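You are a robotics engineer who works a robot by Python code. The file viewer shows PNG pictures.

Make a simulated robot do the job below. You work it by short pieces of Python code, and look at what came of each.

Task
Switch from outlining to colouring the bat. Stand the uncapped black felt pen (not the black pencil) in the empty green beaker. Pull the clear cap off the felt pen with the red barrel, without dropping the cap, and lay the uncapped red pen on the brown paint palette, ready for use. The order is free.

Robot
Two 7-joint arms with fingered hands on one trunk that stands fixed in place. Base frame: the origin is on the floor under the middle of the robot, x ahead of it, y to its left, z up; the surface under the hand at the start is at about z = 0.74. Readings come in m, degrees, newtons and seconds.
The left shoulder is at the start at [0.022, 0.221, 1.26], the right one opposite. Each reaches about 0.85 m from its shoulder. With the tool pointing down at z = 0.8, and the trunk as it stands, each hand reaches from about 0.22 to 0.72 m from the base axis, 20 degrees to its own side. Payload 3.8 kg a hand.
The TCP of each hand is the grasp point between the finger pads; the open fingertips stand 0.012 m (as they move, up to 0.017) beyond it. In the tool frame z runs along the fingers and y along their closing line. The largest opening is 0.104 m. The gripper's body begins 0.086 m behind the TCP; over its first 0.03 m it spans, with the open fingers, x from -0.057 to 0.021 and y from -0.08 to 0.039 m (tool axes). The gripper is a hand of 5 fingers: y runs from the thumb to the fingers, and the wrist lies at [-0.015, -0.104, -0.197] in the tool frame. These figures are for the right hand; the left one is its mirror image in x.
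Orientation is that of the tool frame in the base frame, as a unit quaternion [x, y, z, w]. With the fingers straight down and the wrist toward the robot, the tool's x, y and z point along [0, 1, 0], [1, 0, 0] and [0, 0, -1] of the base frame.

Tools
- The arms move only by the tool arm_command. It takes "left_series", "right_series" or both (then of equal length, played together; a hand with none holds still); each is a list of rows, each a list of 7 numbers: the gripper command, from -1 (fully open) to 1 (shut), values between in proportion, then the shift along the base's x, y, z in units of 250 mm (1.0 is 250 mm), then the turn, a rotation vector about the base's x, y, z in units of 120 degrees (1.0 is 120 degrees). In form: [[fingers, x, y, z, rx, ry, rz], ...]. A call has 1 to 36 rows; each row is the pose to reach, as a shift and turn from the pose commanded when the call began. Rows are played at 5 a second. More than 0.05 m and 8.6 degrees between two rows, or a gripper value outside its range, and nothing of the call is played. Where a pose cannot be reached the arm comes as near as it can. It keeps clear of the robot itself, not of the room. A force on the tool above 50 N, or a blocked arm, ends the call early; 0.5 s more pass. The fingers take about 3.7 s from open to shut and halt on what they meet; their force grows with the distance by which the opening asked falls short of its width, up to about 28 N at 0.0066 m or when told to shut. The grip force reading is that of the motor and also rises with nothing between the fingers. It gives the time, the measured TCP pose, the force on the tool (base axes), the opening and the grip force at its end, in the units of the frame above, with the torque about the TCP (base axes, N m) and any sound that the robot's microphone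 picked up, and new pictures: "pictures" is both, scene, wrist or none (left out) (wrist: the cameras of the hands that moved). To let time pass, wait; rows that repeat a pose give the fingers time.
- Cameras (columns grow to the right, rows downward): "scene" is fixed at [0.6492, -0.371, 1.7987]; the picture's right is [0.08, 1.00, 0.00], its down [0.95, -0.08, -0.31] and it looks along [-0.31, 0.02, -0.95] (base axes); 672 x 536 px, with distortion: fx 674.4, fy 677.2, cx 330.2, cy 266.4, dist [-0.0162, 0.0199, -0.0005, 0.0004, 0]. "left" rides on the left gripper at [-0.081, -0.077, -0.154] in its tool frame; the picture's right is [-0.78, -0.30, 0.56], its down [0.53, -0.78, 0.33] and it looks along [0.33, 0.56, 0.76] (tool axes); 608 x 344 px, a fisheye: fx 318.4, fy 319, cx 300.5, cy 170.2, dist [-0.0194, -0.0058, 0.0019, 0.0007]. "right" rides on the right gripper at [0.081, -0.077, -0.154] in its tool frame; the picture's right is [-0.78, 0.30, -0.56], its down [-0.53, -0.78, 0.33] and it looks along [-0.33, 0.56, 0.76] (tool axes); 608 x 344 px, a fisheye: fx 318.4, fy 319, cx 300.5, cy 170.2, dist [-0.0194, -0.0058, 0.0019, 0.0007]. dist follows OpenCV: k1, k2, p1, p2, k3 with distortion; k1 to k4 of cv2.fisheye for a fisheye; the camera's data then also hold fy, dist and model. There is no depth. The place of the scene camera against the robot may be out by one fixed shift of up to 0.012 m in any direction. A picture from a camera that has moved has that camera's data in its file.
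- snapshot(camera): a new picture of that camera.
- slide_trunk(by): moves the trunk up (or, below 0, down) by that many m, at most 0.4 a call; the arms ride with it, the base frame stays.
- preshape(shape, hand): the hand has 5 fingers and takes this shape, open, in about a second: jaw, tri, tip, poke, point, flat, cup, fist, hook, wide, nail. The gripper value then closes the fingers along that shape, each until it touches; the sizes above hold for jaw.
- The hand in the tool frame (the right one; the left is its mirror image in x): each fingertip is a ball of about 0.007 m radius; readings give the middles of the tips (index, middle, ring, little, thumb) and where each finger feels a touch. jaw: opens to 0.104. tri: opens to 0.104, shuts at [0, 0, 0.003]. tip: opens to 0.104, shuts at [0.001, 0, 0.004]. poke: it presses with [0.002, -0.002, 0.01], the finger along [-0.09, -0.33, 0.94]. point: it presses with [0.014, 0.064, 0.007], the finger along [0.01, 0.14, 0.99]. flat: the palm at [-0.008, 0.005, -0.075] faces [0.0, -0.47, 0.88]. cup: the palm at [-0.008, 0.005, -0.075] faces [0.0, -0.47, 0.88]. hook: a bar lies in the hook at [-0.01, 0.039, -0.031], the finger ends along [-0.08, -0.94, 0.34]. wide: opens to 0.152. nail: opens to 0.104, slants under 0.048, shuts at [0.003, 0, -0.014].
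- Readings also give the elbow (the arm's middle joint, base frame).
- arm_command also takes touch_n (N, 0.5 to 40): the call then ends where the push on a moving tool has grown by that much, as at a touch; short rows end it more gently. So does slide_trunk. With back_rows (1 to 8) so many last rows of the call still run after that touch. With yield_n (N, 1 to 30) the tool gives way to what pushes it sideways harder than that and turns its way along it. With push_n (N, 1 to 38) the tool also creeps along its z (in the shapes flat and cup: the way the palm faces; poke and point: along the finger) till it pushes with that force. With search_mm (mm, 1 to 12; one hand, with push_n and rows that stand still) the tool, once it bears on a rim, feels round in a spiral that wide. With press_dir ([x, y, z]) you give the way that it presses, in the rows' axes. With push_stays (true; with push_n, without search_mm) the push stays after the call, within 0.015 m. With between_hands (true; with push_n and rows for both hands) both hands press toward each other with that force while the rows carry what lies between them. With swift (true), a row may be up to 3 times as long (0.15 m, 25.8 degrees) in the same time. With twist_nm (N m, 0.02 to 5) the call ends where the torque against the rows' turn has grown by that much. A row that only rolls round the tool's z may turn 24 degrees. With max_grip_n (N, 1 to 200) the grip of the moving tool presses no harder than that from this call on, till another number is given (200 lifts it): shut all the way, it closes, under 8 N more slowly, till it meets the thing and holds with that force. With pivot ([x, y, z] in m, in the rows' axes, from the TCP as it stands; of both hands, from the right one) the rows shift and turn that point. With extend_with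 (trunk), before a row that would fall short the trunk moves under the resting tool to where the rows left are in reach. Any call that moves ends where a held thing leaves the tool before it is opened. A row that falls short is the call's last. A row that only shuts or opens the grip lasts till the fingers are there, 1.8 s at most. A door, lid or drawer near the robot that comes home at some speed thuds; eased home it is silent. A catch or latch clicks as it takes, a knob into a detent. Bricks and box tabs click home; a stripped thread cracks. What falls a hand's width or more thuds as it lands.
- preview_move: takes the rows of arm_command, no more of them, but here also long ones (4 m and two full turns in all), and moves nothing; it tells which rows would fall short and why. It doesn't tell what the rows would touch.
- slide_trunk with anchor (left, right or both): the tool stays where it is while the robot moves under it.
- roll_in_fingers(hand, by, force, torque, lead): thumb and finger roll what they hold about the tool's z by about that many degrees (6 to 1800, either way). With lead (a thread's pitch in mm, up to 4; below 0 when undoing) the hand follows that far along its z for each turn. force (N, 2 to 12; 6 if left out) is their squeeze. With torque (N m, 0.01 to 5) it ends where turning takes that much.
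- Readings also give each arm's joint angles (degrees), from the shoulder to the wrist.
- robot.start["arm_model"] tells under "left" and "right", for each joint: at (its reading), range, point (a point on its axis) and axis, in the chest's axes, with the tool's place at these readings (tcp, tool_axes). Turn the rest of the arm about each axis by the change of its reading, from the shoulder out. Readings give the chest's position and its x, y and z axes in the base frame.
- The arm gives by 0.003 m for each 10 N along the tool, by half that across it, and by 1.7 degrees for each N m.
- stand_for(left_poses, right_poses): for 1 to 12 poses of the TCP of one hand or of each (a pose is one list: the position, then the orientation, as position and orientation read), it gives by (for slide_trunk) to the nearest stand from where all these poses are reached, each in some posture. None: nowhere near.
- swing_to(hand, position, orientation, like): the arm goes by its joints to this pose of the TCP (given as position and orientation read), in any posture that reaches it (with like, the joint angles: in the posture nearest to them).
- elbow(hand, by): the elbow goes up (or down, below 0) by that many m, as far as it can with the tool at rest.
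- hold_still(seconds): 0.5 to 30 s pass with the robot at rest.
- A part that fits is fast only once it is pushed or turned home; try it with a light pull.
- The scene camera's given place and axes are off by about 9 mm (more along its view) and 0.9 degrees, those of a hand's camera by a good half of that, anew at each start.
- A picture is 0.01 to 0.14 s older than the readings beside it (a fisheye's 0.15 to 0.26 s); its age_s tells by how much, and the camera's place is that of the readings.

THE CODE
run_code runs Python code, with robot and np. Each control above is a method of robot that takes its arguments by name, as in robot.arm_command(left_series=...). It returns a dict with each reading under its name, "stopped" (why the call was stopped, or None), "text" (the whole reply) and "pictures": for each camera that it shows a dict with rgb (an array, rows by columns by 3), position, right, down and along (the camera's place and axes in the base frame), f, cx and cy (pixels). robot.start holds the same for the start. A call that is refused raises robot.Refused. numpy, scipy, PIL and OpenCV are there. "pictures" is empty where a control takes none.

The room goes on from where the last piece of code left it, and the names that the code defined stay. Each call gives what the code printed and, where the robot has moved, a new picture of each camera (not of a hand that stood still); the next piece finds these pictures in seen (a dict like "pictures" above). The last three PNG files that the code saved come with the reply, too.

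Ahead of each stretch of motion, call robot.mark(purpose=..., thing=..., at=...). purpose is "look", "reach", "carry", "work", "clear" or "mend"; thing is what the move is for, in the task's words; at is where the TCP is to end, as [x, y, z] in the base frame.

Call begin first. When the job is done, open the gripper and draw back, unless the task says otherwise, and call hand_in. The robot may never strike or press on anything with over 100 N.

Request:
begin()

```text
The code runs in /workdir/runs/start0.
t: 0.0
left_position: [0.4907, -0.077, 1.0577]
left_orientation: [0.707, 0.707, 0.0, 0.0]
left_contact_force: [0.1, 0.1, -0.3]
left_ft_torque: [0.0, -0.01, 0.01]
left_gripper_width: 0.1034
left_finger_force: 0.1
left_shape: jaw
left_fingertips: [[-0.0061, 0.0578, 0.0031], [0.0108, 0.059, 0.0039], [0.028, 0.0597, -0.0001], [0.0431, 0.0562, -0.0192], [0.0001, -0.0589, 0.0023]]
left_joint angles: [61.0, 4.5, -58.8, 95.5, 21.1, -102.5, 61.3]
left_elbow: [0.2803, 0.2213, 1.1172]
right_position: [0.2939, -0.4015, 1.0369]
right_orientation: [0.706, 0.708, -0.001, 0.0]
right_contact_force: [-0.4, 0.3, 0.4]
right_ft_torque: [-0.01, -0.01, 0.01]
right_gripper_width: 0.1038
right_finger_force: 0.1
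right_shape: jaw
right_fingertips: [[0.0059, 0.0575, 0.0035], [-0.0112, 0.0584, 0.0046], [-0.0285, 0.0589, 0.0], [-0.0433, 0.057, -0.0191], [0.0001, -0.0586, 0.0018]]
right_joint angles: [25.4, 142.4, -55.6, 142.5, 78.1, -7.8, 38.9]
right_elbow: [-0.0472, -0.4188, 1.4649]
trunk travel left (down, up): [-0.332, 0.124]
chest position: [-0.0171, -0.0007, 1.2601]
chest axes: [[0.9991, 0.0002, -0.0424], [-0.0002, 1.0, 0.0001], [0.0424, -0.0001, 0.9991]]
at 0 s; pictures: scene, right, left
```

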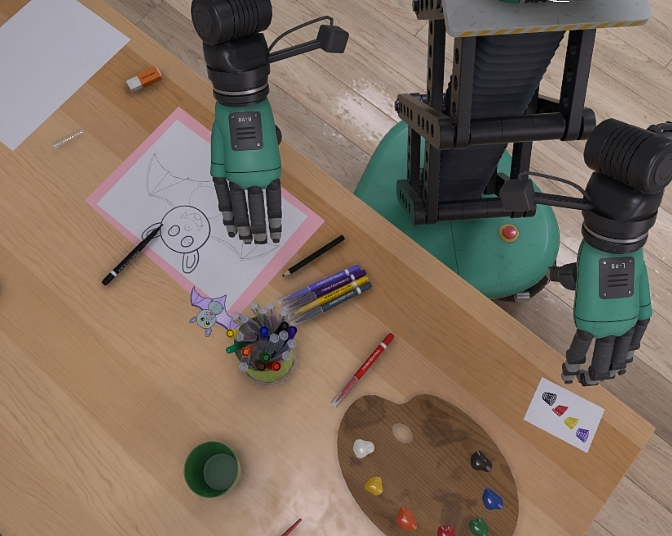

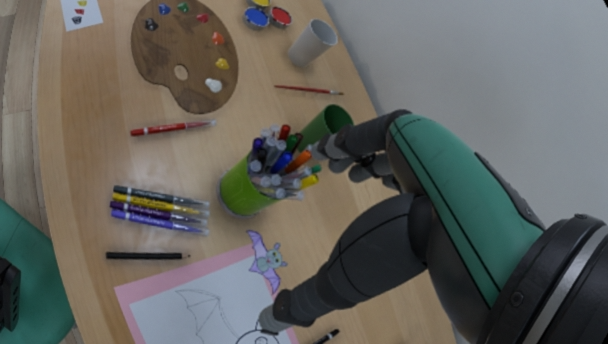

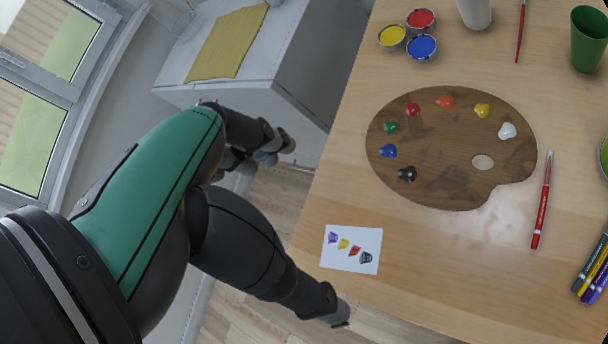

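```python
import cv2, json
from PIL import Image
print(robot.start.keys())
P=robot.start['pictures']
for k,v in P.items():
    print(k,{a:(b if a!='rgb' else b.shape) for a,b in v.items()})
print(robot.start['arm_model'])
def crop(pic,x0,y0,x1,y1,s,name):
    im=pic['rgb'] if isinstance(pic,dict) else pic
    c=cv2.resize(im[y0:y1,x0:x1],None,fx=s,fy=s,interpolation=cv2.INTER_CUBIC)
    Image.fromarray(c).save(name)
crop(P['scene'],0,0,672,536,2,'a.png')
crop(P['left'],304,0,608,344,4,'b.png')
crop(P['right'],40,0,400,344,4,'c.png')
```

```text
dict_keys(['stopped', 'text', 't', 'left_position', 'left_orientation', 'left_contact_force', 'left_ft_torque', 'left_gripper_width', 'left_finger_force', 'left_shape', 'left_fingertips', 'left_joint angles', 'left_elbow', 'right_position', 'right_orientation', 'right_contact_force', 'right_ft_torque', 'right_gripper_width', 'right_finger_force', 'right_shape', 'right_fingertips', 'right_joint angles', 'right_elbow', 'trunk travel left (down, up)', 'chest position', 'chest axes', 'pictures', 'arm_model'])
scene {'position': array([ 0.6492, -0.371 ,  1.7987]), 'right': array([0.0795, 0.9968, 0.    ]), 'down': array([ 0.9465, -0.0754, -0.3137]), 'along': array([-0.3127,  0.0249, -0.9495]), 'f': 674.4, 'cx': 330.2, 'cy': 266.4, 'fy': 677.2, 'dist': array([-0.0162,  0.0199, -0.0005,  0.0004,  0.    ]), 'model': 'radial', 'age_s': 0.113, 'rgb': (536, 672, 3)}
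right {'position': array([ 0.2161, -0.3187,  1.1899]), 'right': array([ 0.2973, -0.7759,  0.5565]), 'down': array([-0.776 , -0.5359, -0.3326]), 'along': array([ 0.5563, -0.333 , -0.7613]), 'f': 318.4, 'cx': 300.5, 'cy': 170.2, 'fy': 319.0, 'dist': array([-0.0194, -0.0058,  0.0019,  0.0007]), 'model': 'fisheye', 'age_s': 0.238, 'rgb': (344, 608, 3)}
left {'position': array([ 0.4142, -0.1599,  1.2122]), 'right': array([-0.2954, -0.7753, -0.5583]), 'down': array([-0.7771,  0.5349, -0.3317]), 'along': array([ 0.5557,  0.3359, -0.7604]), 'f': 318.4, 'cx': 300.5, 'cy': 170.2, 'fy': 319.0, 'dist': array([-0.0194, -0.0058,  0.0019,  0.0007]), 'model': 'fisheye', 'age_s': 0.21, 'rgb': (344, 608, 3)}
{'left': {'at': [60.96, 4.48, -58.83, 95.49, 21.12, -102.48, 61.33], 'range': [[-66.0, 170.0], [-23.0, 147.0], [-147.0, 147.0], [2.0, 144.0], [-164.0, 164.0], [-115.0, 115.0], [-172.0, 172.0]], 'point': [[0.0398, 0.1522, 0.0002], [0.0398, 0.2212, 0.0002], [0.1162, 0.2281, -0.0422], [0.3035, 0.2188, -0.1286], [0.3537, 0.1288, -0.0929], [0.4038, -0.0622, 0.0107], [0.4387, -0.0622, -0.0318]], 'axis': [[0.0, -1.0, 0.0001], [0.4853, 0.0001, 0.8743], [-0.8717, -0.0781, 0.4838], [-0.3799, -0.5161, -0.7677], [-0.2248, 0.8565, -0.4645], [-0.6777, -0.48, -0.5571], [-0.635, 0.0, 0.7725]], 'slides': [False, False, False, False, False, False, False], 'tcp': [0.5165, -0.0772, -0.182], 'tool_axes': [[-0.0002, 1.0, -0.0001], [0.9991, 0.0002, 0.0422], [0.0422, -0.0001, -0.9991]]}, 'right': {'at': [25.38, 142.38, -55.65, 142.52, 78.06, -7.82, 38.85], 'range': [[-66.0, 170.0], [-23.0, 147.0], [-147.0, 147.0], [2.0, 144.0], [-164.0, 164.0], [-115.0, 115.0], [-172.0, 172.0]], 'point': [[0.0398, -0.1519, 0.0003], [0.0398, -0.221, 0.0003], [0.0101, -0.2744, 0.063], [-0.0379, -0.4185, 0.203], [0.0477, -0.4358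, 0.1376], [0.2063, -0.4165, -0.018], [0.2412, -0.4165, -0.0605]], 'axis': [[0.0, -1.0, 0.0001], [-0.9034, 0.0, -0.4288], [-0.3396, -0.6103, 0.7157], [0.5981, 0.4471, 0.6651], [0.7112, 0.0864, -0.6977], [0.4852, -0.7785, 0.3981], [0.6353, 0.001, -0.7722]], 'slides': [False, False, False, False, False, False, False], 'tcp': [0.319, -0.4013, -0.2106], 'tool_axes': [[-0.0009, 1.0, 0.0006], [0.9991, 0.0009, 0.0426], [0.0426, 0.0006, -0.9991]]}}
at 0 s; pictures: a.png, b.png, c.png
```

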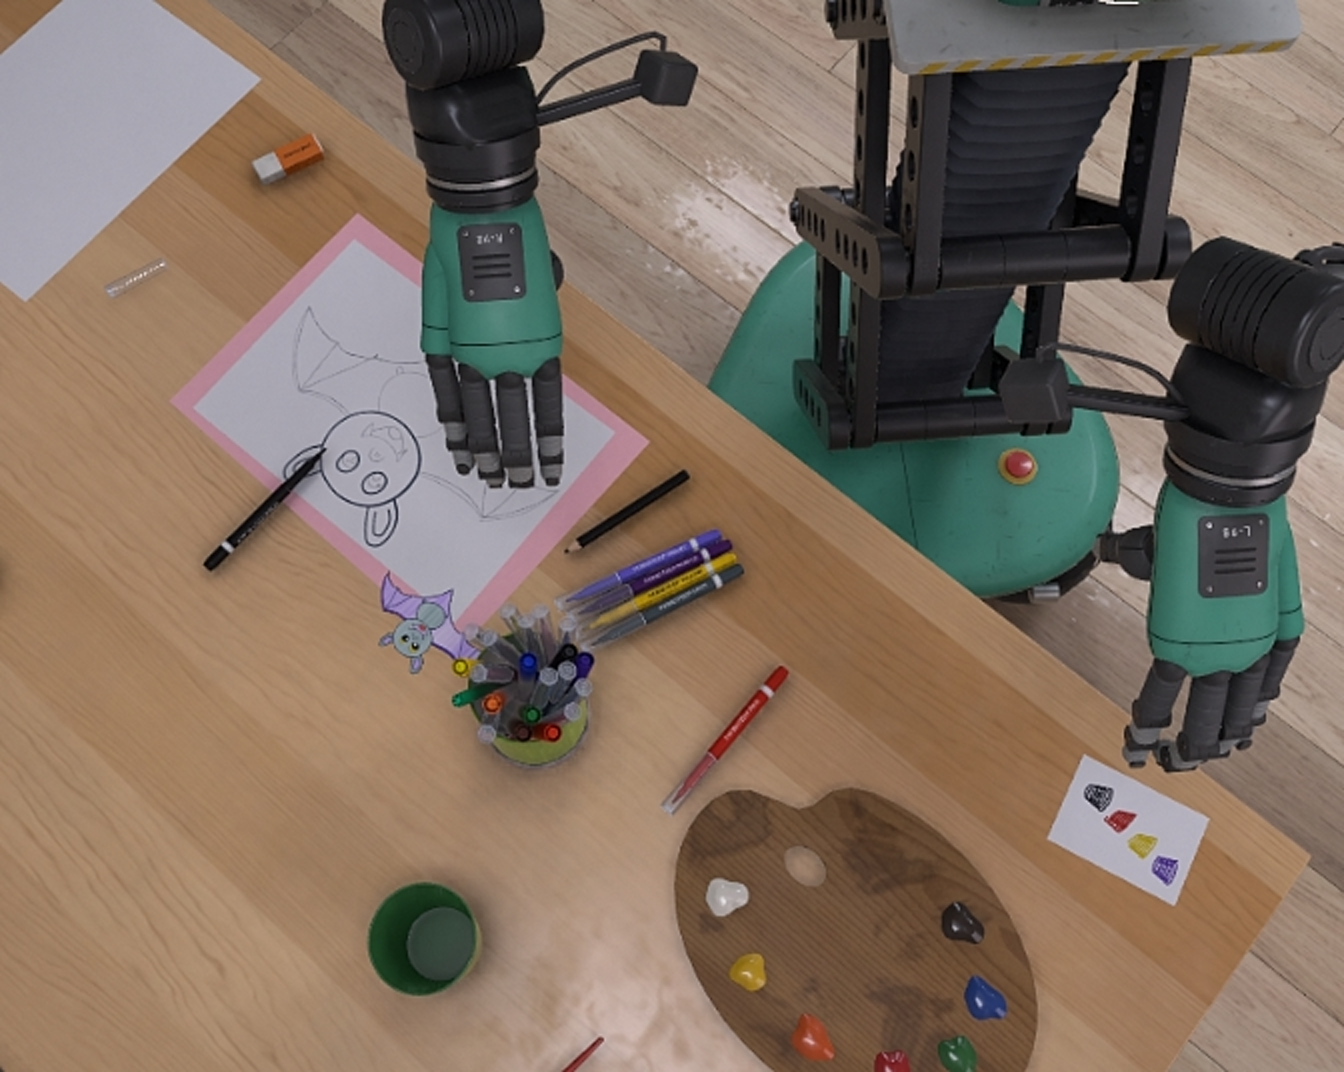

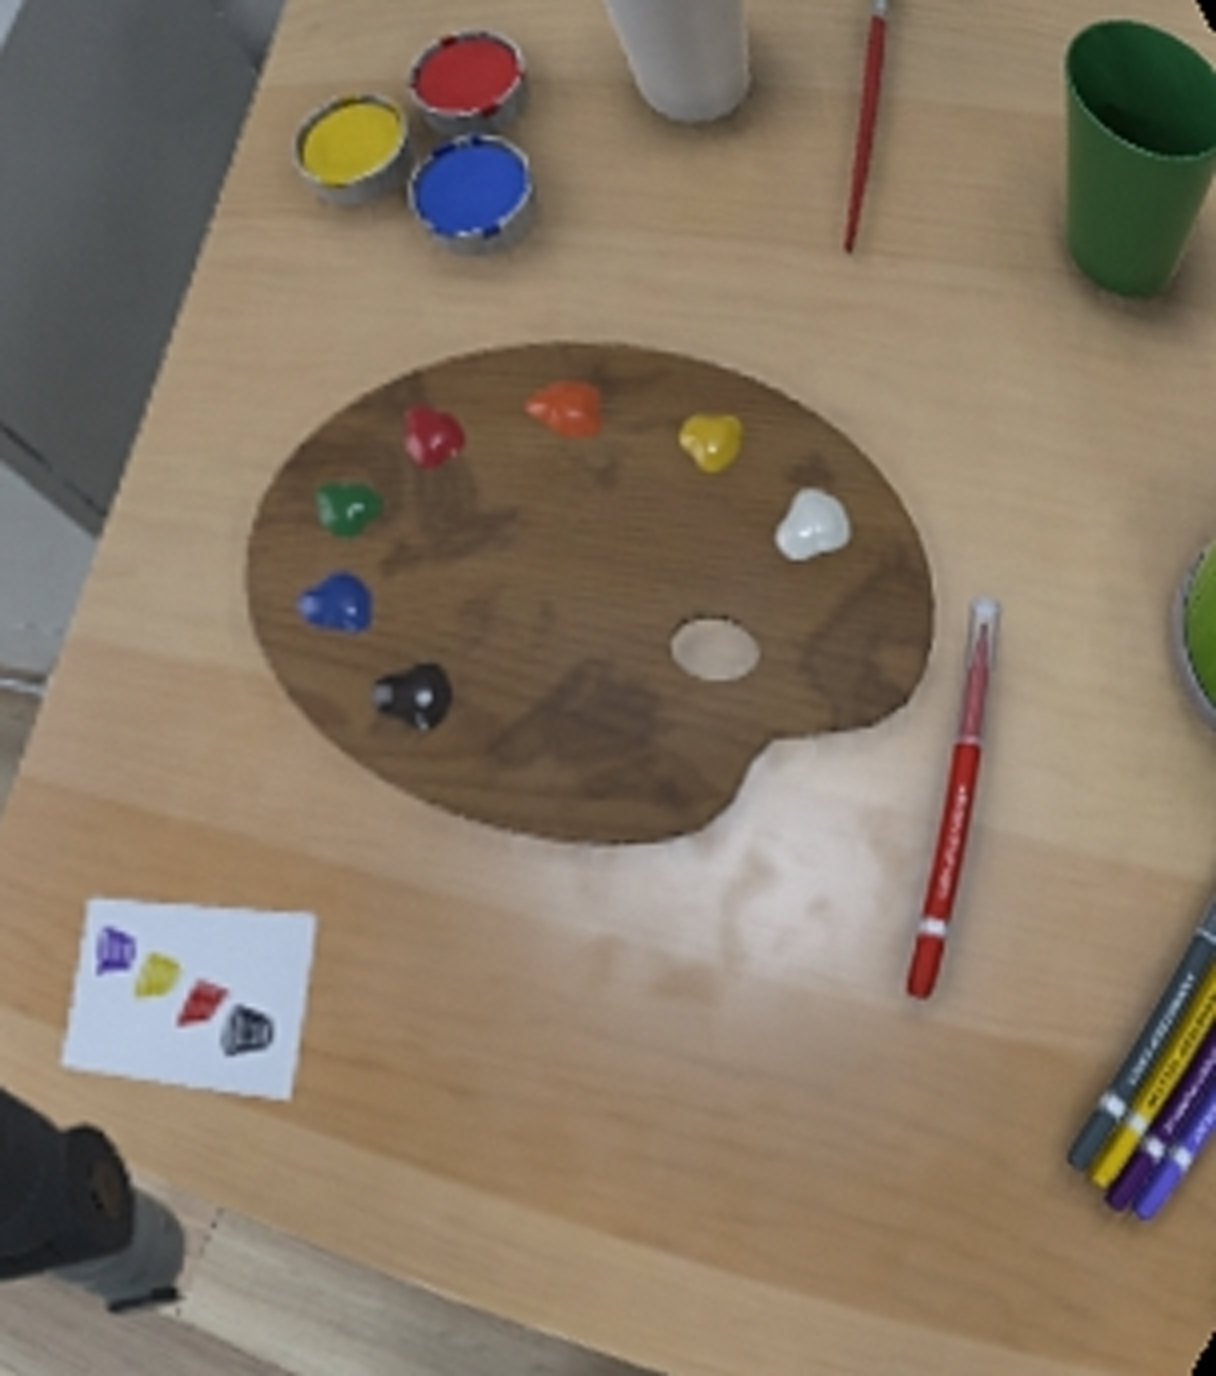

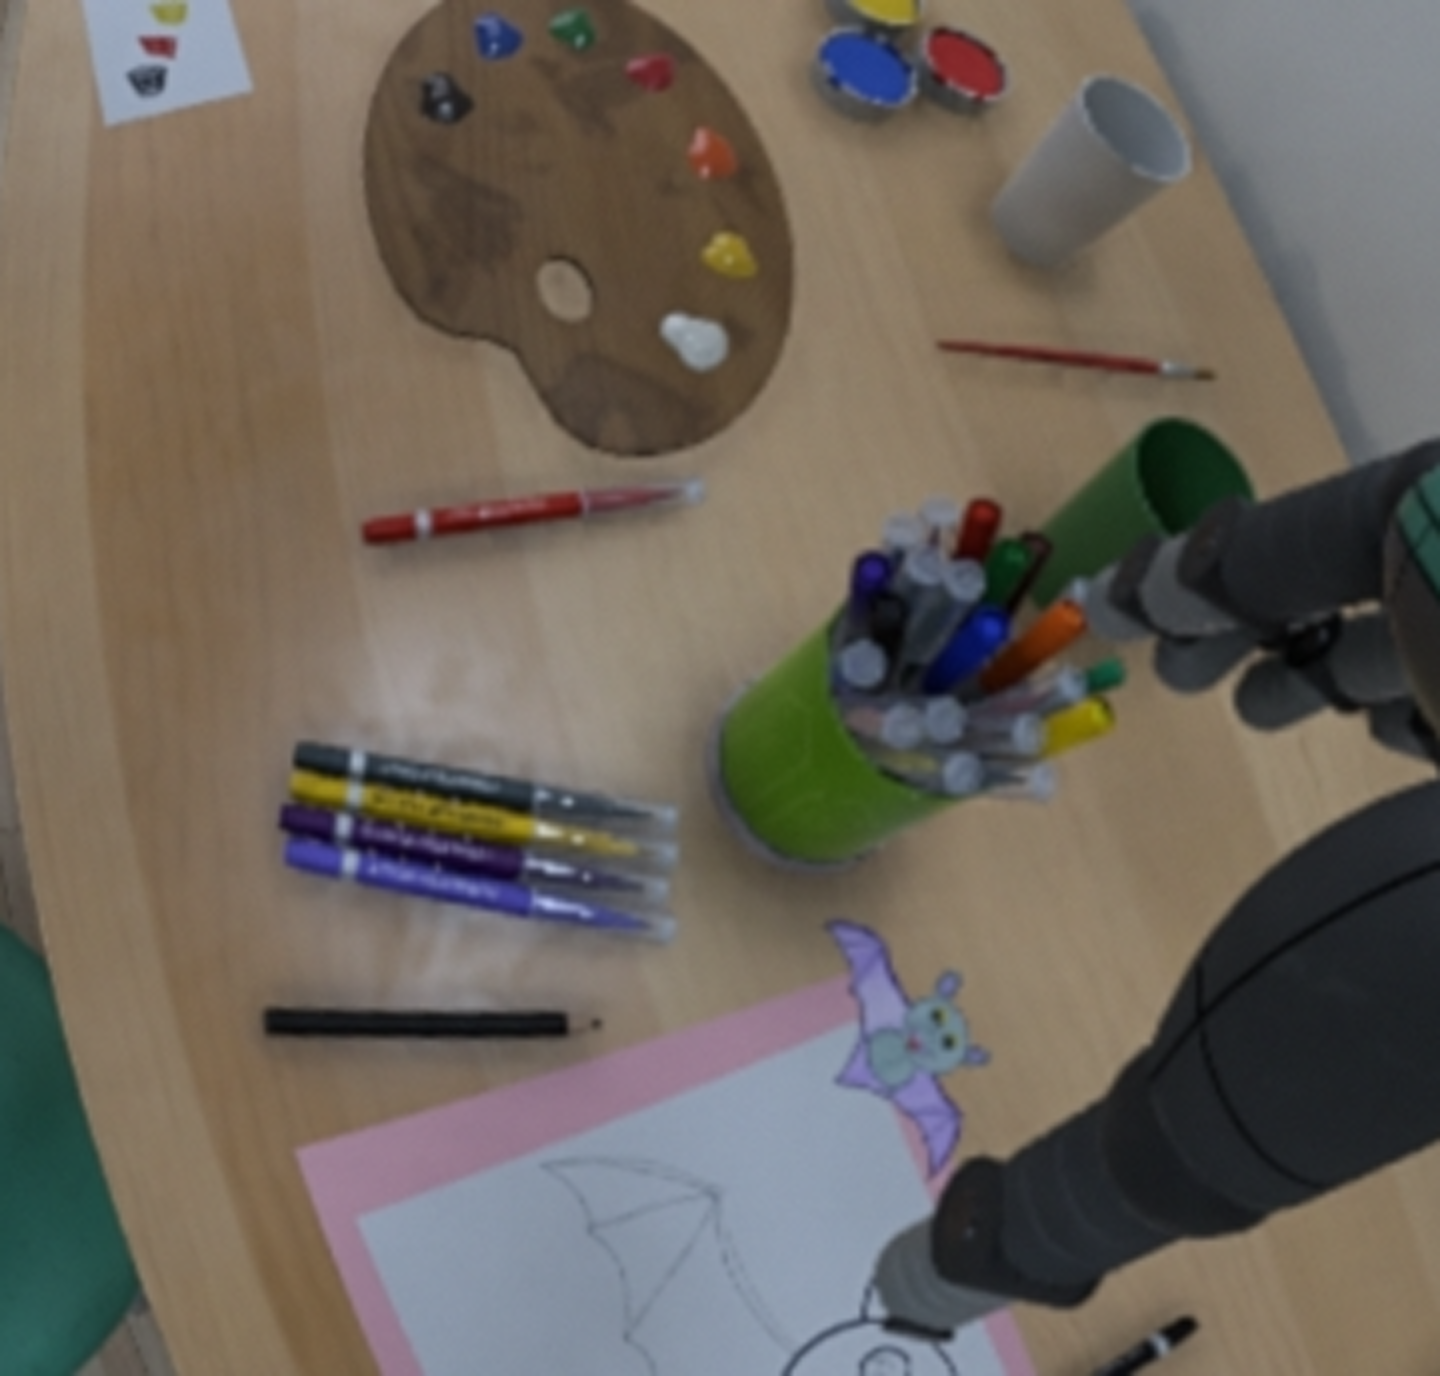

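```python
from scipy.spatial.transform import Rotation as Rot
from scipy.optimize import least_squares
np.set_printoptions(precision=4,suppress=True,linewidth=160)
def Kof(p): return np.array([[p['f'],0,p['cx']],[0,p['fy'],p['cy']],[0,0,1.]])
def Rof(p): return np.stack([p['right'],p['down'],p['along']],1)
def ray(p,uv):
    uv=np.array(uv,float).reshape(-1,1,2)
    if p['model']=='fisheye': n=cv2.fisheye.undistortPoints(uv,Kof(p),np.array(p['dist']))
    else: n=cv2.undistortPoints(uv,Kof(p),np.array(p['dist']))
    d=Rof(p)@np.r_[n.ravel(),1]
    return np.array(p['position']),d/np.linalg.norm(d)
def onz(p,uv,z):
    o,d=ray(p,uv); return o+d*(z-o[2])/d[2]
def proj(p,X):
    X=np.atleast_2d(np.array(X,float)); c=(X-p['position'])@Rof(p)
    if p['model']=='fisheye':
        r=np.hypot(c[:,0],c[:,1]); th=np.arctan2(r,c[:,2]); k=p['dist']
        td=th*(1+k[0]*th**2+k[1]*th**4+k[2]*th**6+k[3]*th**8)
        uv=np.stack([p['f']*td*c[:,0]/r+p['cx'],p['fy']*td*c[:,1]/r+p['cy']],1)
    else:
        uv=cv2.projectPoints(c,np.zeros(3),np.zeros(3),Kof(p),np.array(p['dist']))[0].reshape(-1,2)
    return uv.squeeze()
def tri(*obs):
    A=np.zeros((3,3));b=np.zeros(3);rs=[]
    for p,uv in obs:
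        o,d=ray(p,uv);M=np.eye(3)-np.outer(d,d);A+=M;b+=M@o;rs.append((o,M))
    X=np.linalg.solve(A,b)
    return X,np.array([np.linalg.norm(M@(X-o)) for o,M in rs])
S0,L0,R0=P['scene'],P['left'],P['right']
def un(x,y,x0,y0,s): return ((x+.5)/s-.5+x0,(y+.5)/s-.5+y0)
s_=lambda x,y:un(x,y,0,0,2); l_=lambda x,y:un(x,y,304,0,4); r_=lambda x,y:un(x,y,40,0,4)
pts={'red_end':(s_(784,669),l_(919,996),r_(363,532)),
'red_ring':(s_(767,691),l_(933,927),r_(423,523)),
'capend':(s_(668,811),l_(986,600),r_(705,491)),
'hole':(s_(805,866),l_(715,649),r_(565,289)),
'yellow':(s_(748,971),l_(712,441),r_(730,256)),
'card1':(s_(1047,838),l_(316,914),r_(253,90)),
'card2':(s_(1085,755),l_(291,1100),r_(107,126)),
}
for k,(a,b,c) in pts.items():
    print(k,tri((S0,a),(L0,b),(R0,c)),'LR',tri((L0,b),(R0,c))[0])
    print('   ',onz(S0,a,.745),onz(L0,b,.745),onz(R0,c,.745))
crop(S0,80,200,200,300,10,'a.png')
crop(S0,310,320,430,420,10,'b.png')
crop(S0,160,420,280,520,10,'c.png')
```

```text
red_end (array([ 0.4228, -0.2406,  0.7369]), array([0.0131, 0.0044, 0.0093])) LR [ 0.4232 -0.234   0.7411]
    [ 0.423  -0.2546  0.745 ] [ 0.4248 -0.2354  0.745 ] [ 0.4195 -0.2327  0.745 ]
red_ring (array([ 0.4404, -0.2572,  0.7373]), array([0.0122, 0.0045, 0.0084])) LR [ 0.4412 -0.251   0.74  ]
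    [ 0.4395 -0.27    0.745 ] [ 0.4425 -0.252   0.745 ] [ 0.437  -0.2499  0.745 ]
capend (array([ 0.5285, -0.3456,  0.7358]), array([0.0105, 0.0034, 0.0077])) LR [ 0.5283 -0.3395  0.74  ]
    [ 0.5265 -0.3558  0.745 ] [ 0.5286 -0.3396  0.745 ] [ 0.5229 -0.3376  0.745 ]
hole (array([ 0.577 , -0.2416,  0.7353]), array([0.0125, 0.0046, 0.009 ])) LR [ 0.5769 -0.2353  0.738 ]
    [ 0.5759 -0.2551  0.745 ] [ 0.5768 -0.2366  0.745 ] [ 0.5687 -0.2344  0.745 ]
yellow (array([ 0.6505, -0.2929,  0.7366]), array([0.0127, 0.0044, 0.0095])) LR [ 0.6492 -0.286   0.7407]
    [ 0.6481 -0.3059  0.745 ] [ 0.6498 -0.2878  0.745 ] [ 0.6417 -0.2841  0.745 ]
card1 (array([ 0.5695, -0.0538,  0.74  ]), array([0.012 , 0.0068, 0.0082])) LR [ 0.5754 -0.0435  0.7307]
    [ 0.5702 -0.0677  0.745 ] [ 0.573  -0.0497  0.745 ] [ 0.5618 -0.0494  0.745 ]
card2 (array([ 0.5079, -0.014 ,  0.74  ]), array([0.0112, 0.0062, 0.0076])) LR [ 0.5119 -0.0034  0.731 ]
    [ 0.5098 -0.0274  0.745 ] [ 0.511  -0.0103  0.745 ] [ 0.5011 -0.0104  0.745 ]
at 0 s; pictures: a.png, b.png, c.png
```

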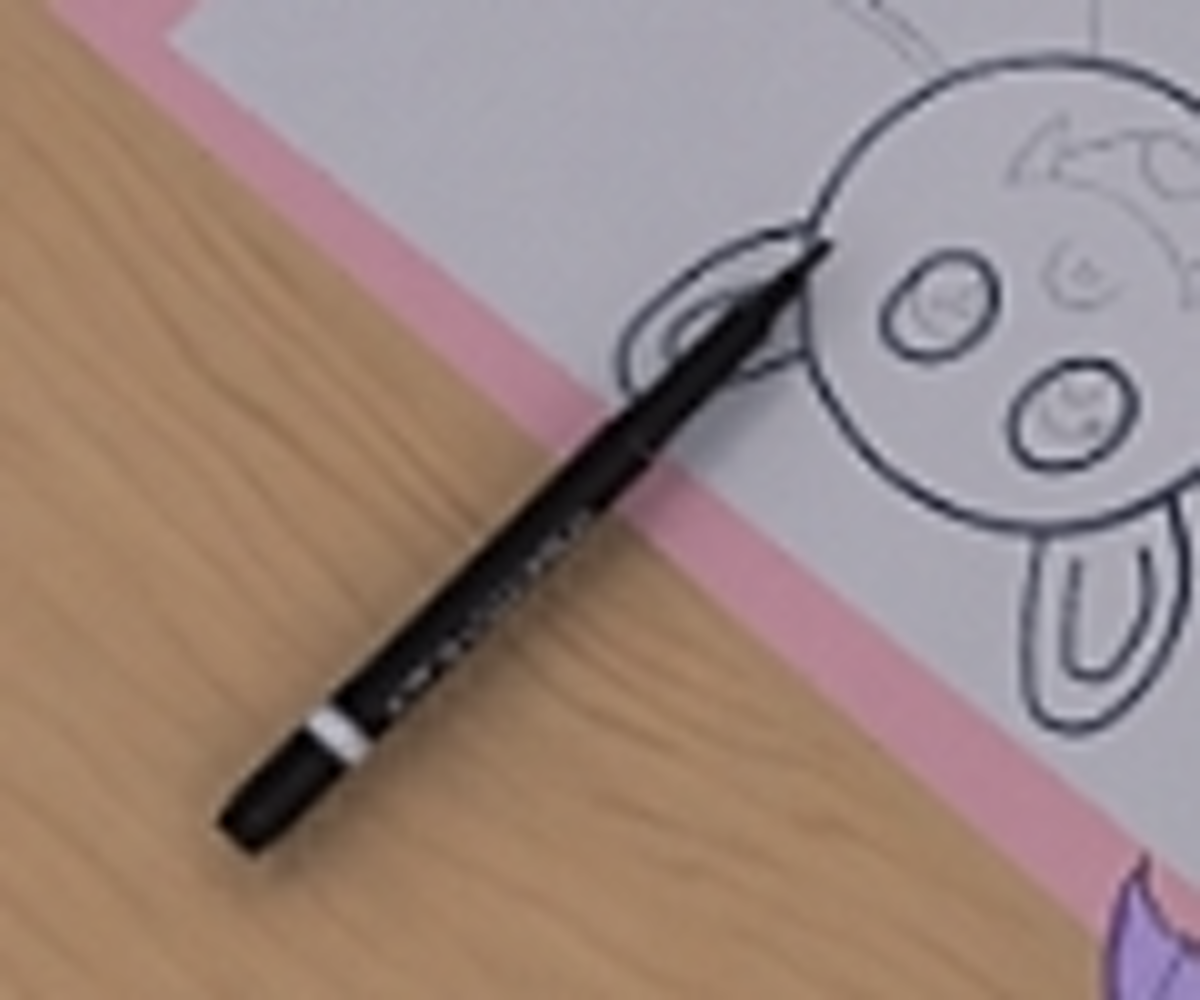

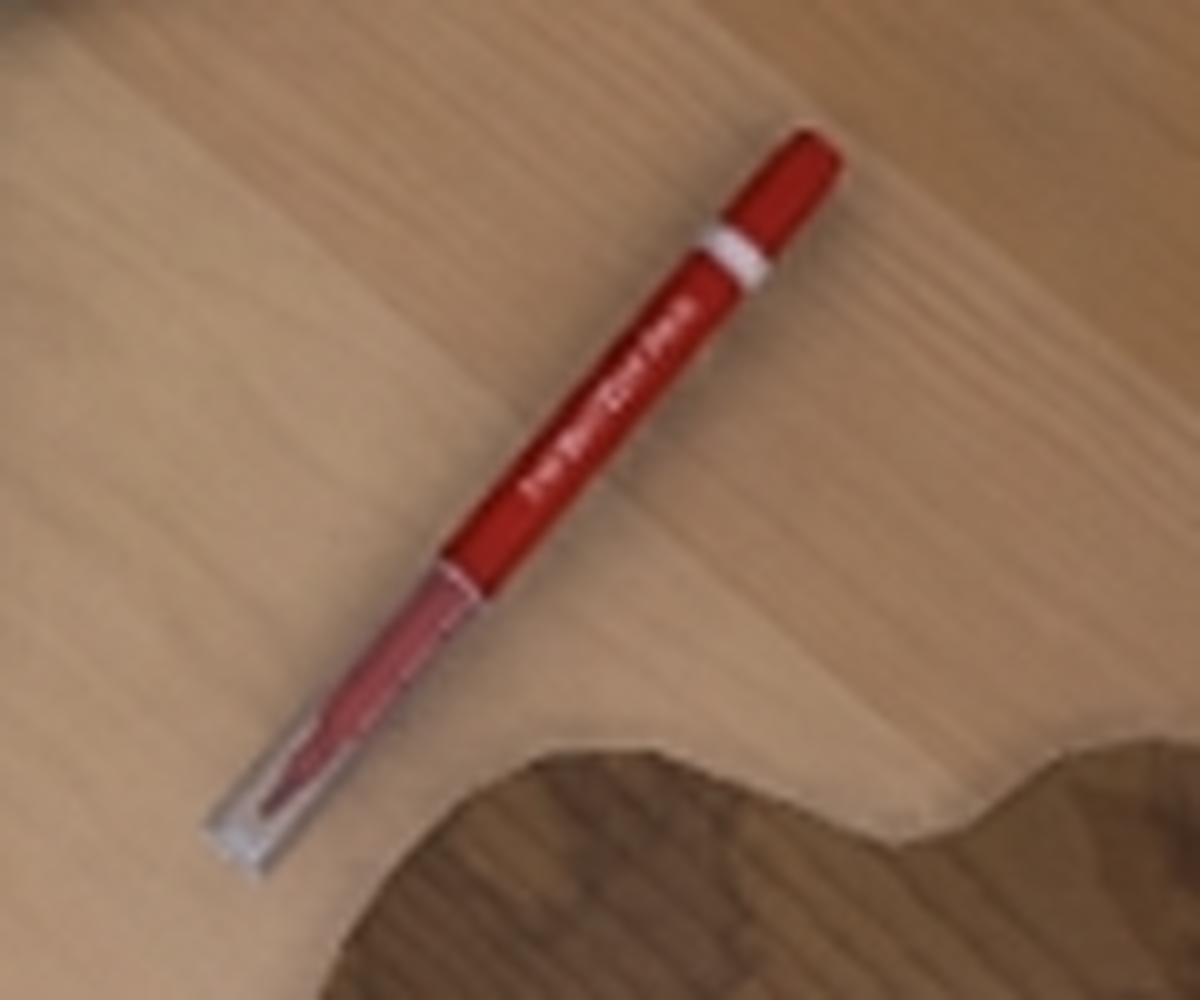

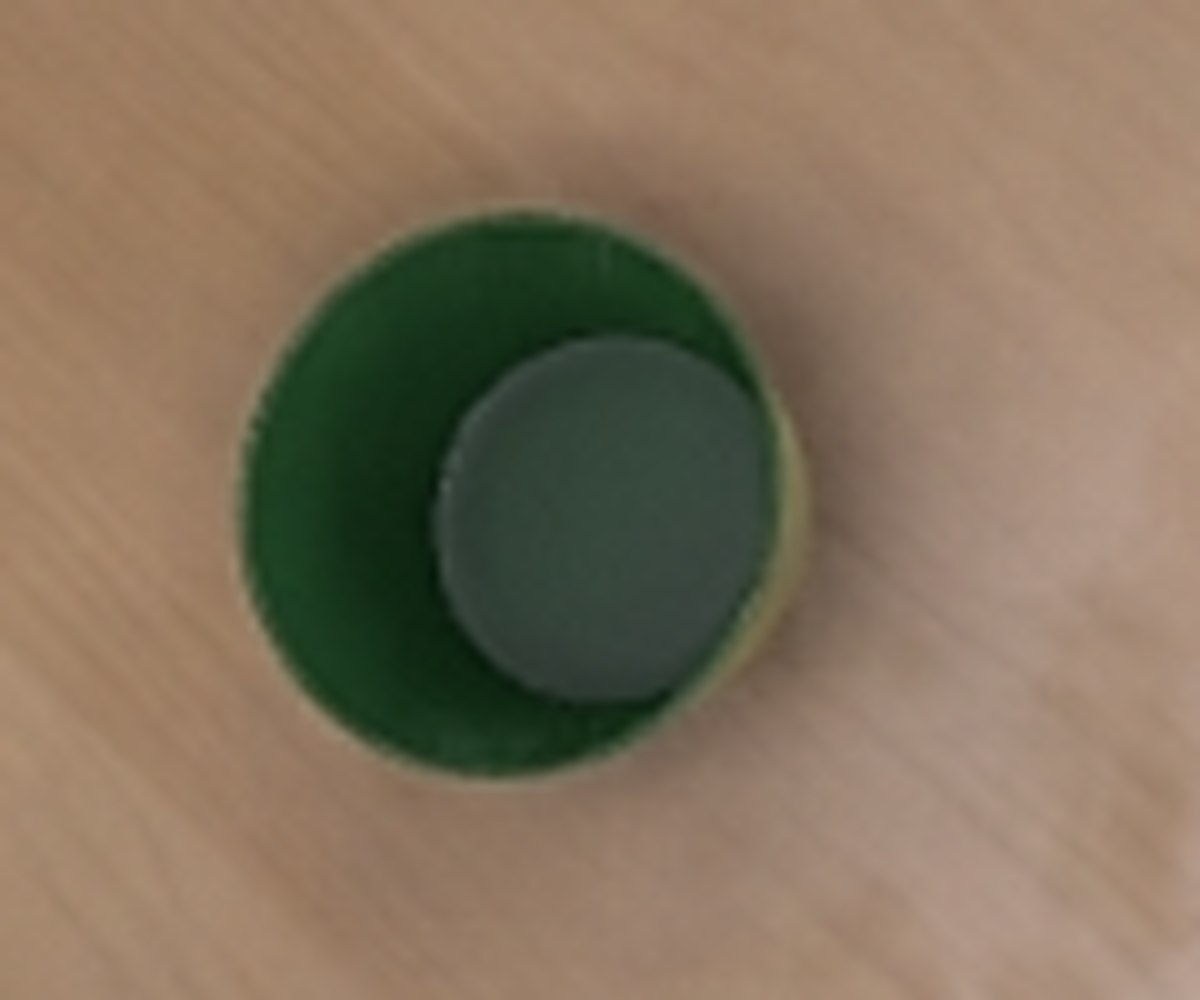

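```python
def ortho(p,xr,yr,z,res=0.001):
    xs=np.arange(xr[0],xr[1],res); ys=np.arange(yr[0],yr[1],res)
    X,Y=np.meshgrid(xs,ys,indexing='ij')
    Q=np.stack([X.ravel(),Y.ravel(),np.full(X.size,z)],1)
    uv=proj(p,Q).reshape(len(xs),len(ys),2).astype(np.float32)
    return cv2.remap(p['rgb'],uv[...,0],uv[...,1],cv2.INTER_CUBIC)
def grid(im,xr,yr,res,step=0.05):
    im=im.copy()
    for x in np.arange(np.ceil(xr[0]/step)*step,xr[1],step):
        r=int(round((x-xr[0])/res)); cv2.line(im,(0,r),(im.shape[1],r),(0,255,255),1); cv2.putText(im,'%.2f'%x,(2,r-2),0,0.4,(255,255,0),1)
    for y in np.arange(np.ceil(yr[0]/step)*step,yr[1],step):
        c=int(round((y-yr[0])/res)); cv2.line(im,(c,0),(c,im.shape[0]),(0,255,255),1); cv2.putText(im,'%.2f'%y,(c+2,12),0,0.4,(255,255,0),1)
    return im
xr=(-0.1,0.95);yr=(-0.95,0.15)
for n,p in zip('abc',(S0,L0,R0)):
    Image.fromarray(grid(ortho(p,xr,yr,.737),xr,yr,.001,.1)).save(n+'.png')
```

```text
at 0 s; pictures: a.png, b.png, c.png
```

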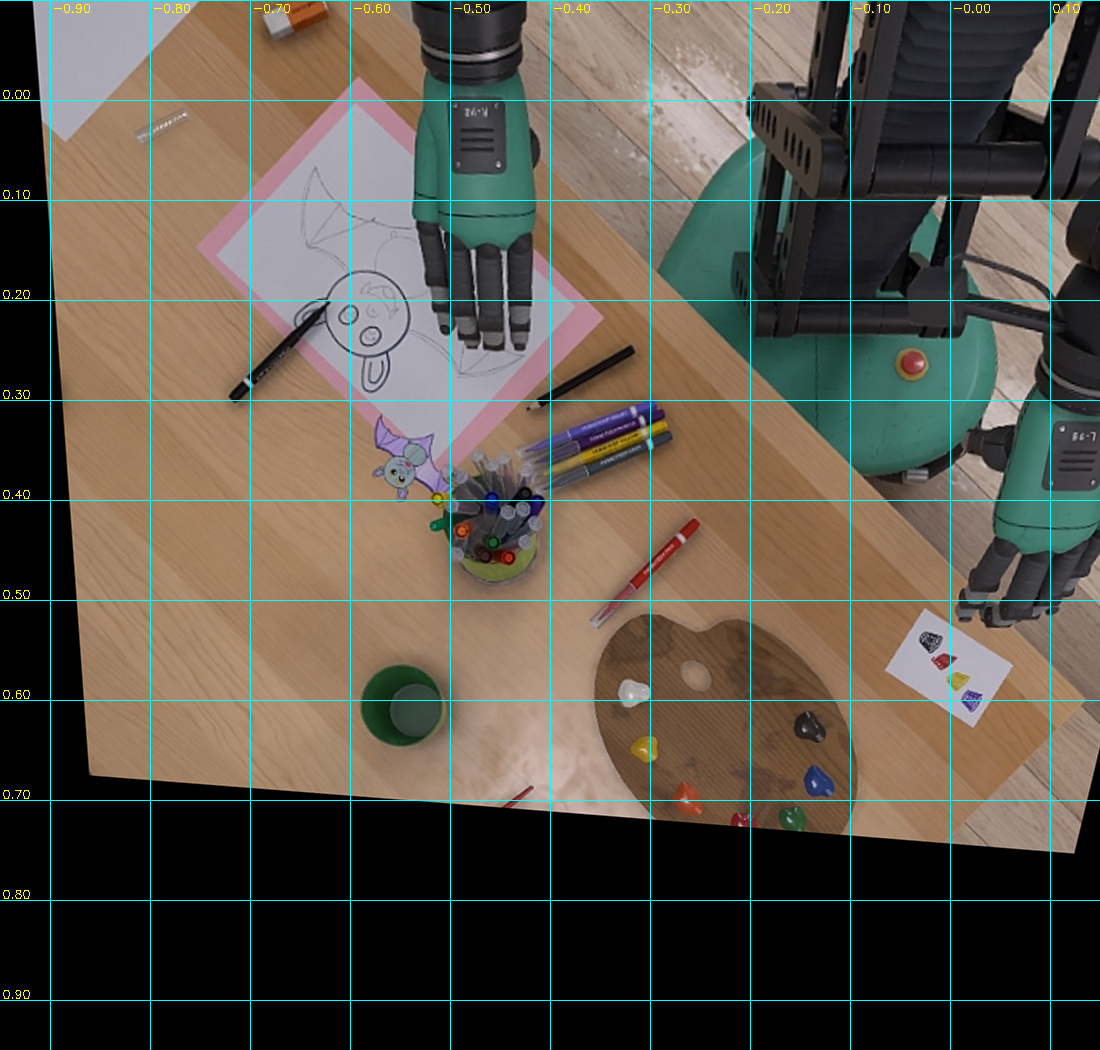

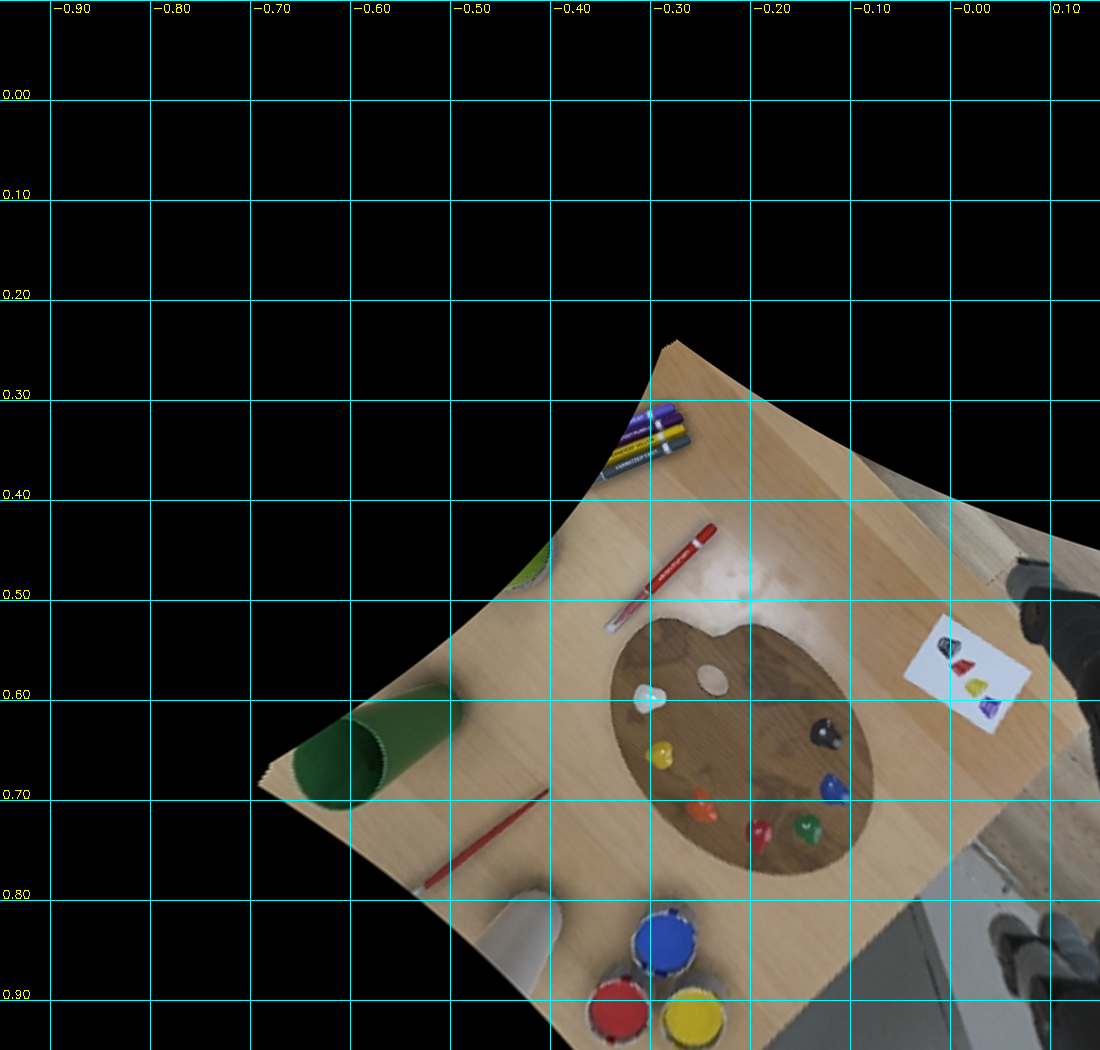

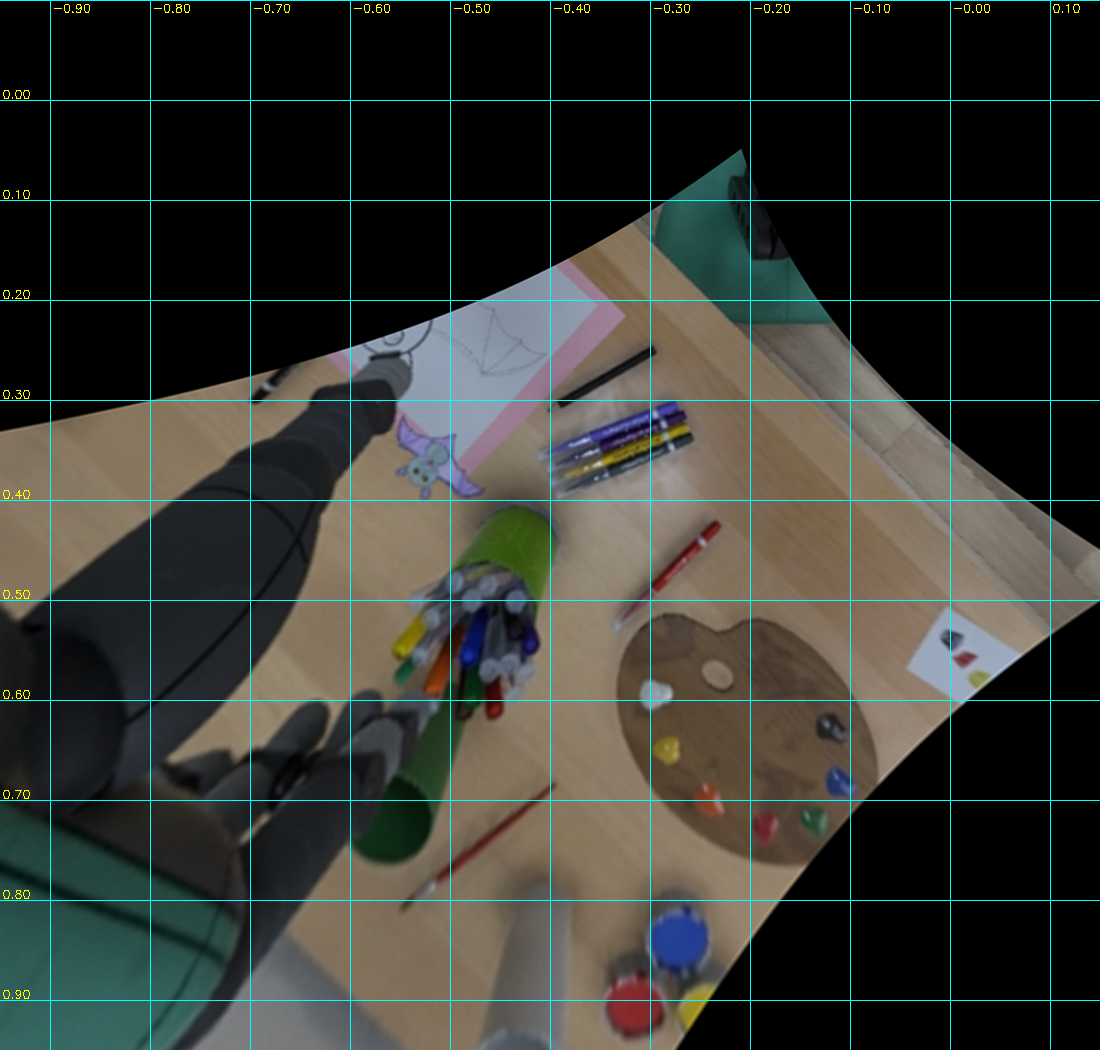

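```python
def Tof(r,h): return np.array(r[h+'_position'],float),Rot.from_quat(r[h+'_orientation']).as_matrix()
for h,p in (('left',L0),('right',R0)):
    t,R=Tof(robot.start,h); print(h,R.T@(p['position']-t),'\n',R.T@Rof(p))
CAL={'scene':np.zeros(6),'left':np.zeros(6),'right':np.zeros(6),'zt':0.737}
def cor(p,cam,d=None):
    d=CAL[cam] if d is None else d
    R=Rof(p); q=dict(p); q['position']=p['position']+R@d[:3]
    R2=R@Rot.from_rotvec(d[3:]).as_matrix(); q['right'],q['down'],q['along']=R2.T
    return q
# features (x,y in raw scene ortho at z=.737, height over table)
F0={'cardA':(0.509,-0.025,0),'cardB':(0.569,-0.065,0),'cardC':(0.626,0.022,0),'cardD':(0.566,0.062,0),'cardK':(0.541,-0.02,0),'cardR':(0.561,-0.006,0),
'hole':(0.575,-0.254,.002),'notch':(0.531,-0.25,.003),'pinkA':(0.218,-0.348,0),'wing':(0.272,-0.49,0),'bat':(0.365,-0.545,0),'batw':(0.325,-0.568,0),
'ear':(0.28,-0.576,0),'eye1':(0.235,-0.58,0),'eye2':(0.214,-0.602,0),'pinkB':(0.147,-0.75,0),'pinkC':(-0.02,-0.592,0),'wing2':(0.145,-0.642,0),'wing3':(0.07,-0.635,0),
'rring':(0.439,-0.269,.007),'bring':(0.285,-0.704,.007),'white':(0.593,-0.317,.006),'yellow':(0.648,-0.305,.006),'blue':(0.68,-0.132,.006),'black':(0.626,-0.14,.006),'orange':(0.698,-0.263,.006),
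'pencil':(0.25,-0.318,.004),'pencilt':(0.304,-0.414,.004),'brush':(0.689,-0.419,.002)}
FS={k:proj(S0,[x,y,.737]) for k,(x,y,h) in F0.items()}; FH={k:v[2] for k,v in F0.items()}
def patch(p,c,half,res):
    return ortho(p,(c[0]-half,c[0]+half+res/2),(c[1]-half,c[1]+half+res/2),c[2],res).astype(np.float32)
def match(p,cam,search=0.03,thr=0.8,half=0.016,res=0.0005):
    out={};S=cor(S0,'scene');q=cor(p,cam)
    for k,uv in FS.items():
        c=onz(S,uv,CAL['zt']+FH[k])
        if (c-q['position'])@q['along']<0.02: continue
        u=proj(q,c)
        if not(8<u[0]<600 and 8<u[1]<336): continue
        a=patch(S,c,half,res); b=patch(q,c,half+search,res)
        m=cv2.matchTemplate(b,a,cv2.TM_CCOEFF_NORMED); _,mx,_,(j,i)=cv2.minMaxLoc(m)
        if mx<thr or i in(0,m.shape[0]-1) or j in (0,m.shape[1]-1): continue
        di=.5*(m[i-1,j]-m[i+1,j])/(m[i-1,j]-2*m[i,j]+m[i+1,j]); dj=.5*(m[i,j-1]-m[i,j+1])/(m[i,j-1]-2*m[i,j]+m[i,j+1])
        off=np.array([(i+di)*res-search,(j+dj)*res-search,0])
        out[k]=(proj(q,c+off),mx,off[:2])
    return out
VIEWS=[]
for cam,p in (('left',L0),('right',R0)):
    m=match(p,cam); VIEWS.append((cam,p,m))
    for k,v in m.items(): print(cam,k,v)
EXTRA=[]
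def bundle(zt_prior=(0.74,0.005),verbose=True):
    def f(x):
        d={'scene':x[:6],'left':x[6:12],'right':x[12:18]};zt=x[18]
        S=cor(S0,'scene',d['scene']); r=[]
        keys=list(FS); X={k:onz(S,FS[k]+x[19+2*i:21+2*i],zt+FH[k]) for i,k in enumerate(keys)}
        for cam,p,m in VIEWS:
            if not m: continue
            q=cor(p,cam,d[cam]); ks=list(m)
            e=np.atleast_2d(proj(q,[X[k] for k in ks]))-np.array([m[k][0] for k in ks])
            r+=list((e/np.array([0.4 if FH[k]==0 else 0.9 for k in ks])[:,None]).ravel())
        for cam,p,Xw,uv,s in EXTRA: r+=list((proj(cor(p,cam,d[cam]),Xw)-uv)/s)
        n=len(r)
        r+=list(x[19:]/0.2)
        r+=list(x[:3]/np.array([.007,.007,.01]))+list(x[3:6]/np.radians(.6))
        for o in (6,12): r+=list(x[o:o+3]/.003)+list(x[o+3:o+6]/np.radians(.33))
        r.append((zt-zt_prior[0])/zt_prior[1]); f.n=n
        return np.array(r)
    x0=np.r_[CAL['scene'],CAL['left'],CAL['right'],CAL['zt'],np.zeros(2*len(FS))]
    s=least_squares(f,x0,loss='soft_l1',f_scale=2.0,x_scale=np.r_[np.full(19,.005),np.ones(2*len(FS))])
    x=s.x;CAL.update(scene=x[:6],left=x[6:12],right=x[12:18],zt=x[18])
    sd=np.sqrt(np.diag(np.linalg.inv(s.jac.T@s.jac)))
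    if verbose:
        for i,c in enumerate(('scene','left','right')): print(c,CAL[c][:3]*1000,np.degrees(CAL[c][3:]),'sd',sd[6*i:6*i+3]*1000)
        print('zt',CAL['zt'],sd[18],'rms',np.sqrt(np.mean(s.fun[:f.n]**2)))
bundle()
crop(R0,230,90,450,344,5,'a.png'); crop(L0,170,90,380,344,5,'b.png'); crop(S0,530,230,672,400,7,'c.png')
```

```text
left [-0.0829 -0.0765 -0.1545] 
 [[-0.7753  0.5349  0.3359]
 [-0.2954 -0.7771  0.5557]
 [ 0.5583  0.3317  0.7604]]
right [ 0.0828 -0.0778 -0.153 ] 
 [[-0.7775 -0.5332 -0.3335]
 [ 0.2943 -0.777   0.5564]
 [-0.5558  0.3345  0.761 ]]
left cardA (array([375.3172, 273.9447]), 0.9914646148681641, array([0.0054, 0.0184]))
left cardB (array([382.5752, 228.6935]), 0.9897490739822388, array([0.0059, 0.0177]))
left cardC (array([326.4866, 224.3016]), 0.9829211831092834, array([0.0071, 0.0182]))
left cardD (array([319.0055, 265.1234]), 0.9846226572990417, array([0.0067, 0.0188]))
left cardK (array([365.2044, 257.3121]), 0.939534068107605, array([0.0059, 0.0183]))
left cardR (array([353.525 , 250.3164]), 0.9616978764533997, array([0.0061, 0.0182]))
left hole (array([482.0906, 162.4559]), 0.9119113087654114, array([0.0032, 0.0175]))
left notch (array([494.5038, 187.2708]), 0.9468520283699036, array([0.003 , 0.0188]))
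left rring (array([536.2768, 230.381 ]), 0.9097405672073364, array([0.0039, 0.0176]))
left white (array([506.6281, 130.7995]), 0.9700170159339905, array([0.0026, 0.0176]))
left yellow (array([481.7496, 109.7757]), 0.8213702440261841, array([0.0028, 0.0168]))
left brush (array([514.9959,  61.6255]), 0.906433641910553, array([0.0014, 0.0174]))
right cardA (array([66.3117, 30.4841]), 0.9711875319480896, array([-0.0018,  0.0214]))
right cardB (array([102.4285,  22.1648]), 0.9748290181159973, array([-0.0017,  0.021 ]))
right cardK (array([76.6378, 19.5249]), 0.9224790334701538, array([-0.0018,  0.0212]))
right cardR (array([79.3243, 10.6894]), 0.9409210085868835, array([-0.0019,  0.021 ]))
right hole (array([179.8992,  72.4203]), 0.8688822984695435, array([-0.004 ,  0.0217]))
right notch (array([165.3263,  86.713 ]), 0.9713795781135559, array([-0.0037,  0.0207]))
right pinkA (array([114.6792, 287.0036]), 0.9900019764900208, array([-0.0015,  0.0218]))
right wing (array([218.1005, 299.3325]), 0.8758122324943542, array([-0.0008,  0.0223]))
right bat (array([269.1561, 260.5496]), 0.8346951007843018, array([-0.0009,  0.023 ]))
right white (array([213.4874,  84.2872]), 0.9480355381965637, array([-0.0039,  0.022 ]))
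right yellow (array([221.7522,  63.6385]), 0.8220387101173401, array([-0.0051,  0.022 ]))
right pencil (array([106.5627, 254.7219]), 0.9459393620491028, array([-0.0021,  0.0214]))
right pencilt (array([183.3497, 256.1106]), 0.8652089238166809, array([-0.001 ,  0.0202]))
right brush (array([274.6031,  85.3711]), 0.8816006779670715, array([-0.0052,  0.0238]))
scene [6.8445 3.2033 2.4599] [0.1713 0.58   0.1388] sd [5.5597 5.4161 6.4359]
left [-0.0139  0.9078 -0.9858] [-0.1472  0.1881 -0.2338] sd [2.5302 2.5427 2.1742]
right [ 1.538  -0.0397  0.354 ] [0.0064 0.4335 0.1849] sd [2.5165 2.5326 2.291 ]
zt 0.7382093125043202 0.004041391307696245 rms 0.39841595073240277
at 0 s; pictures: a.png, b.png, c.png
```

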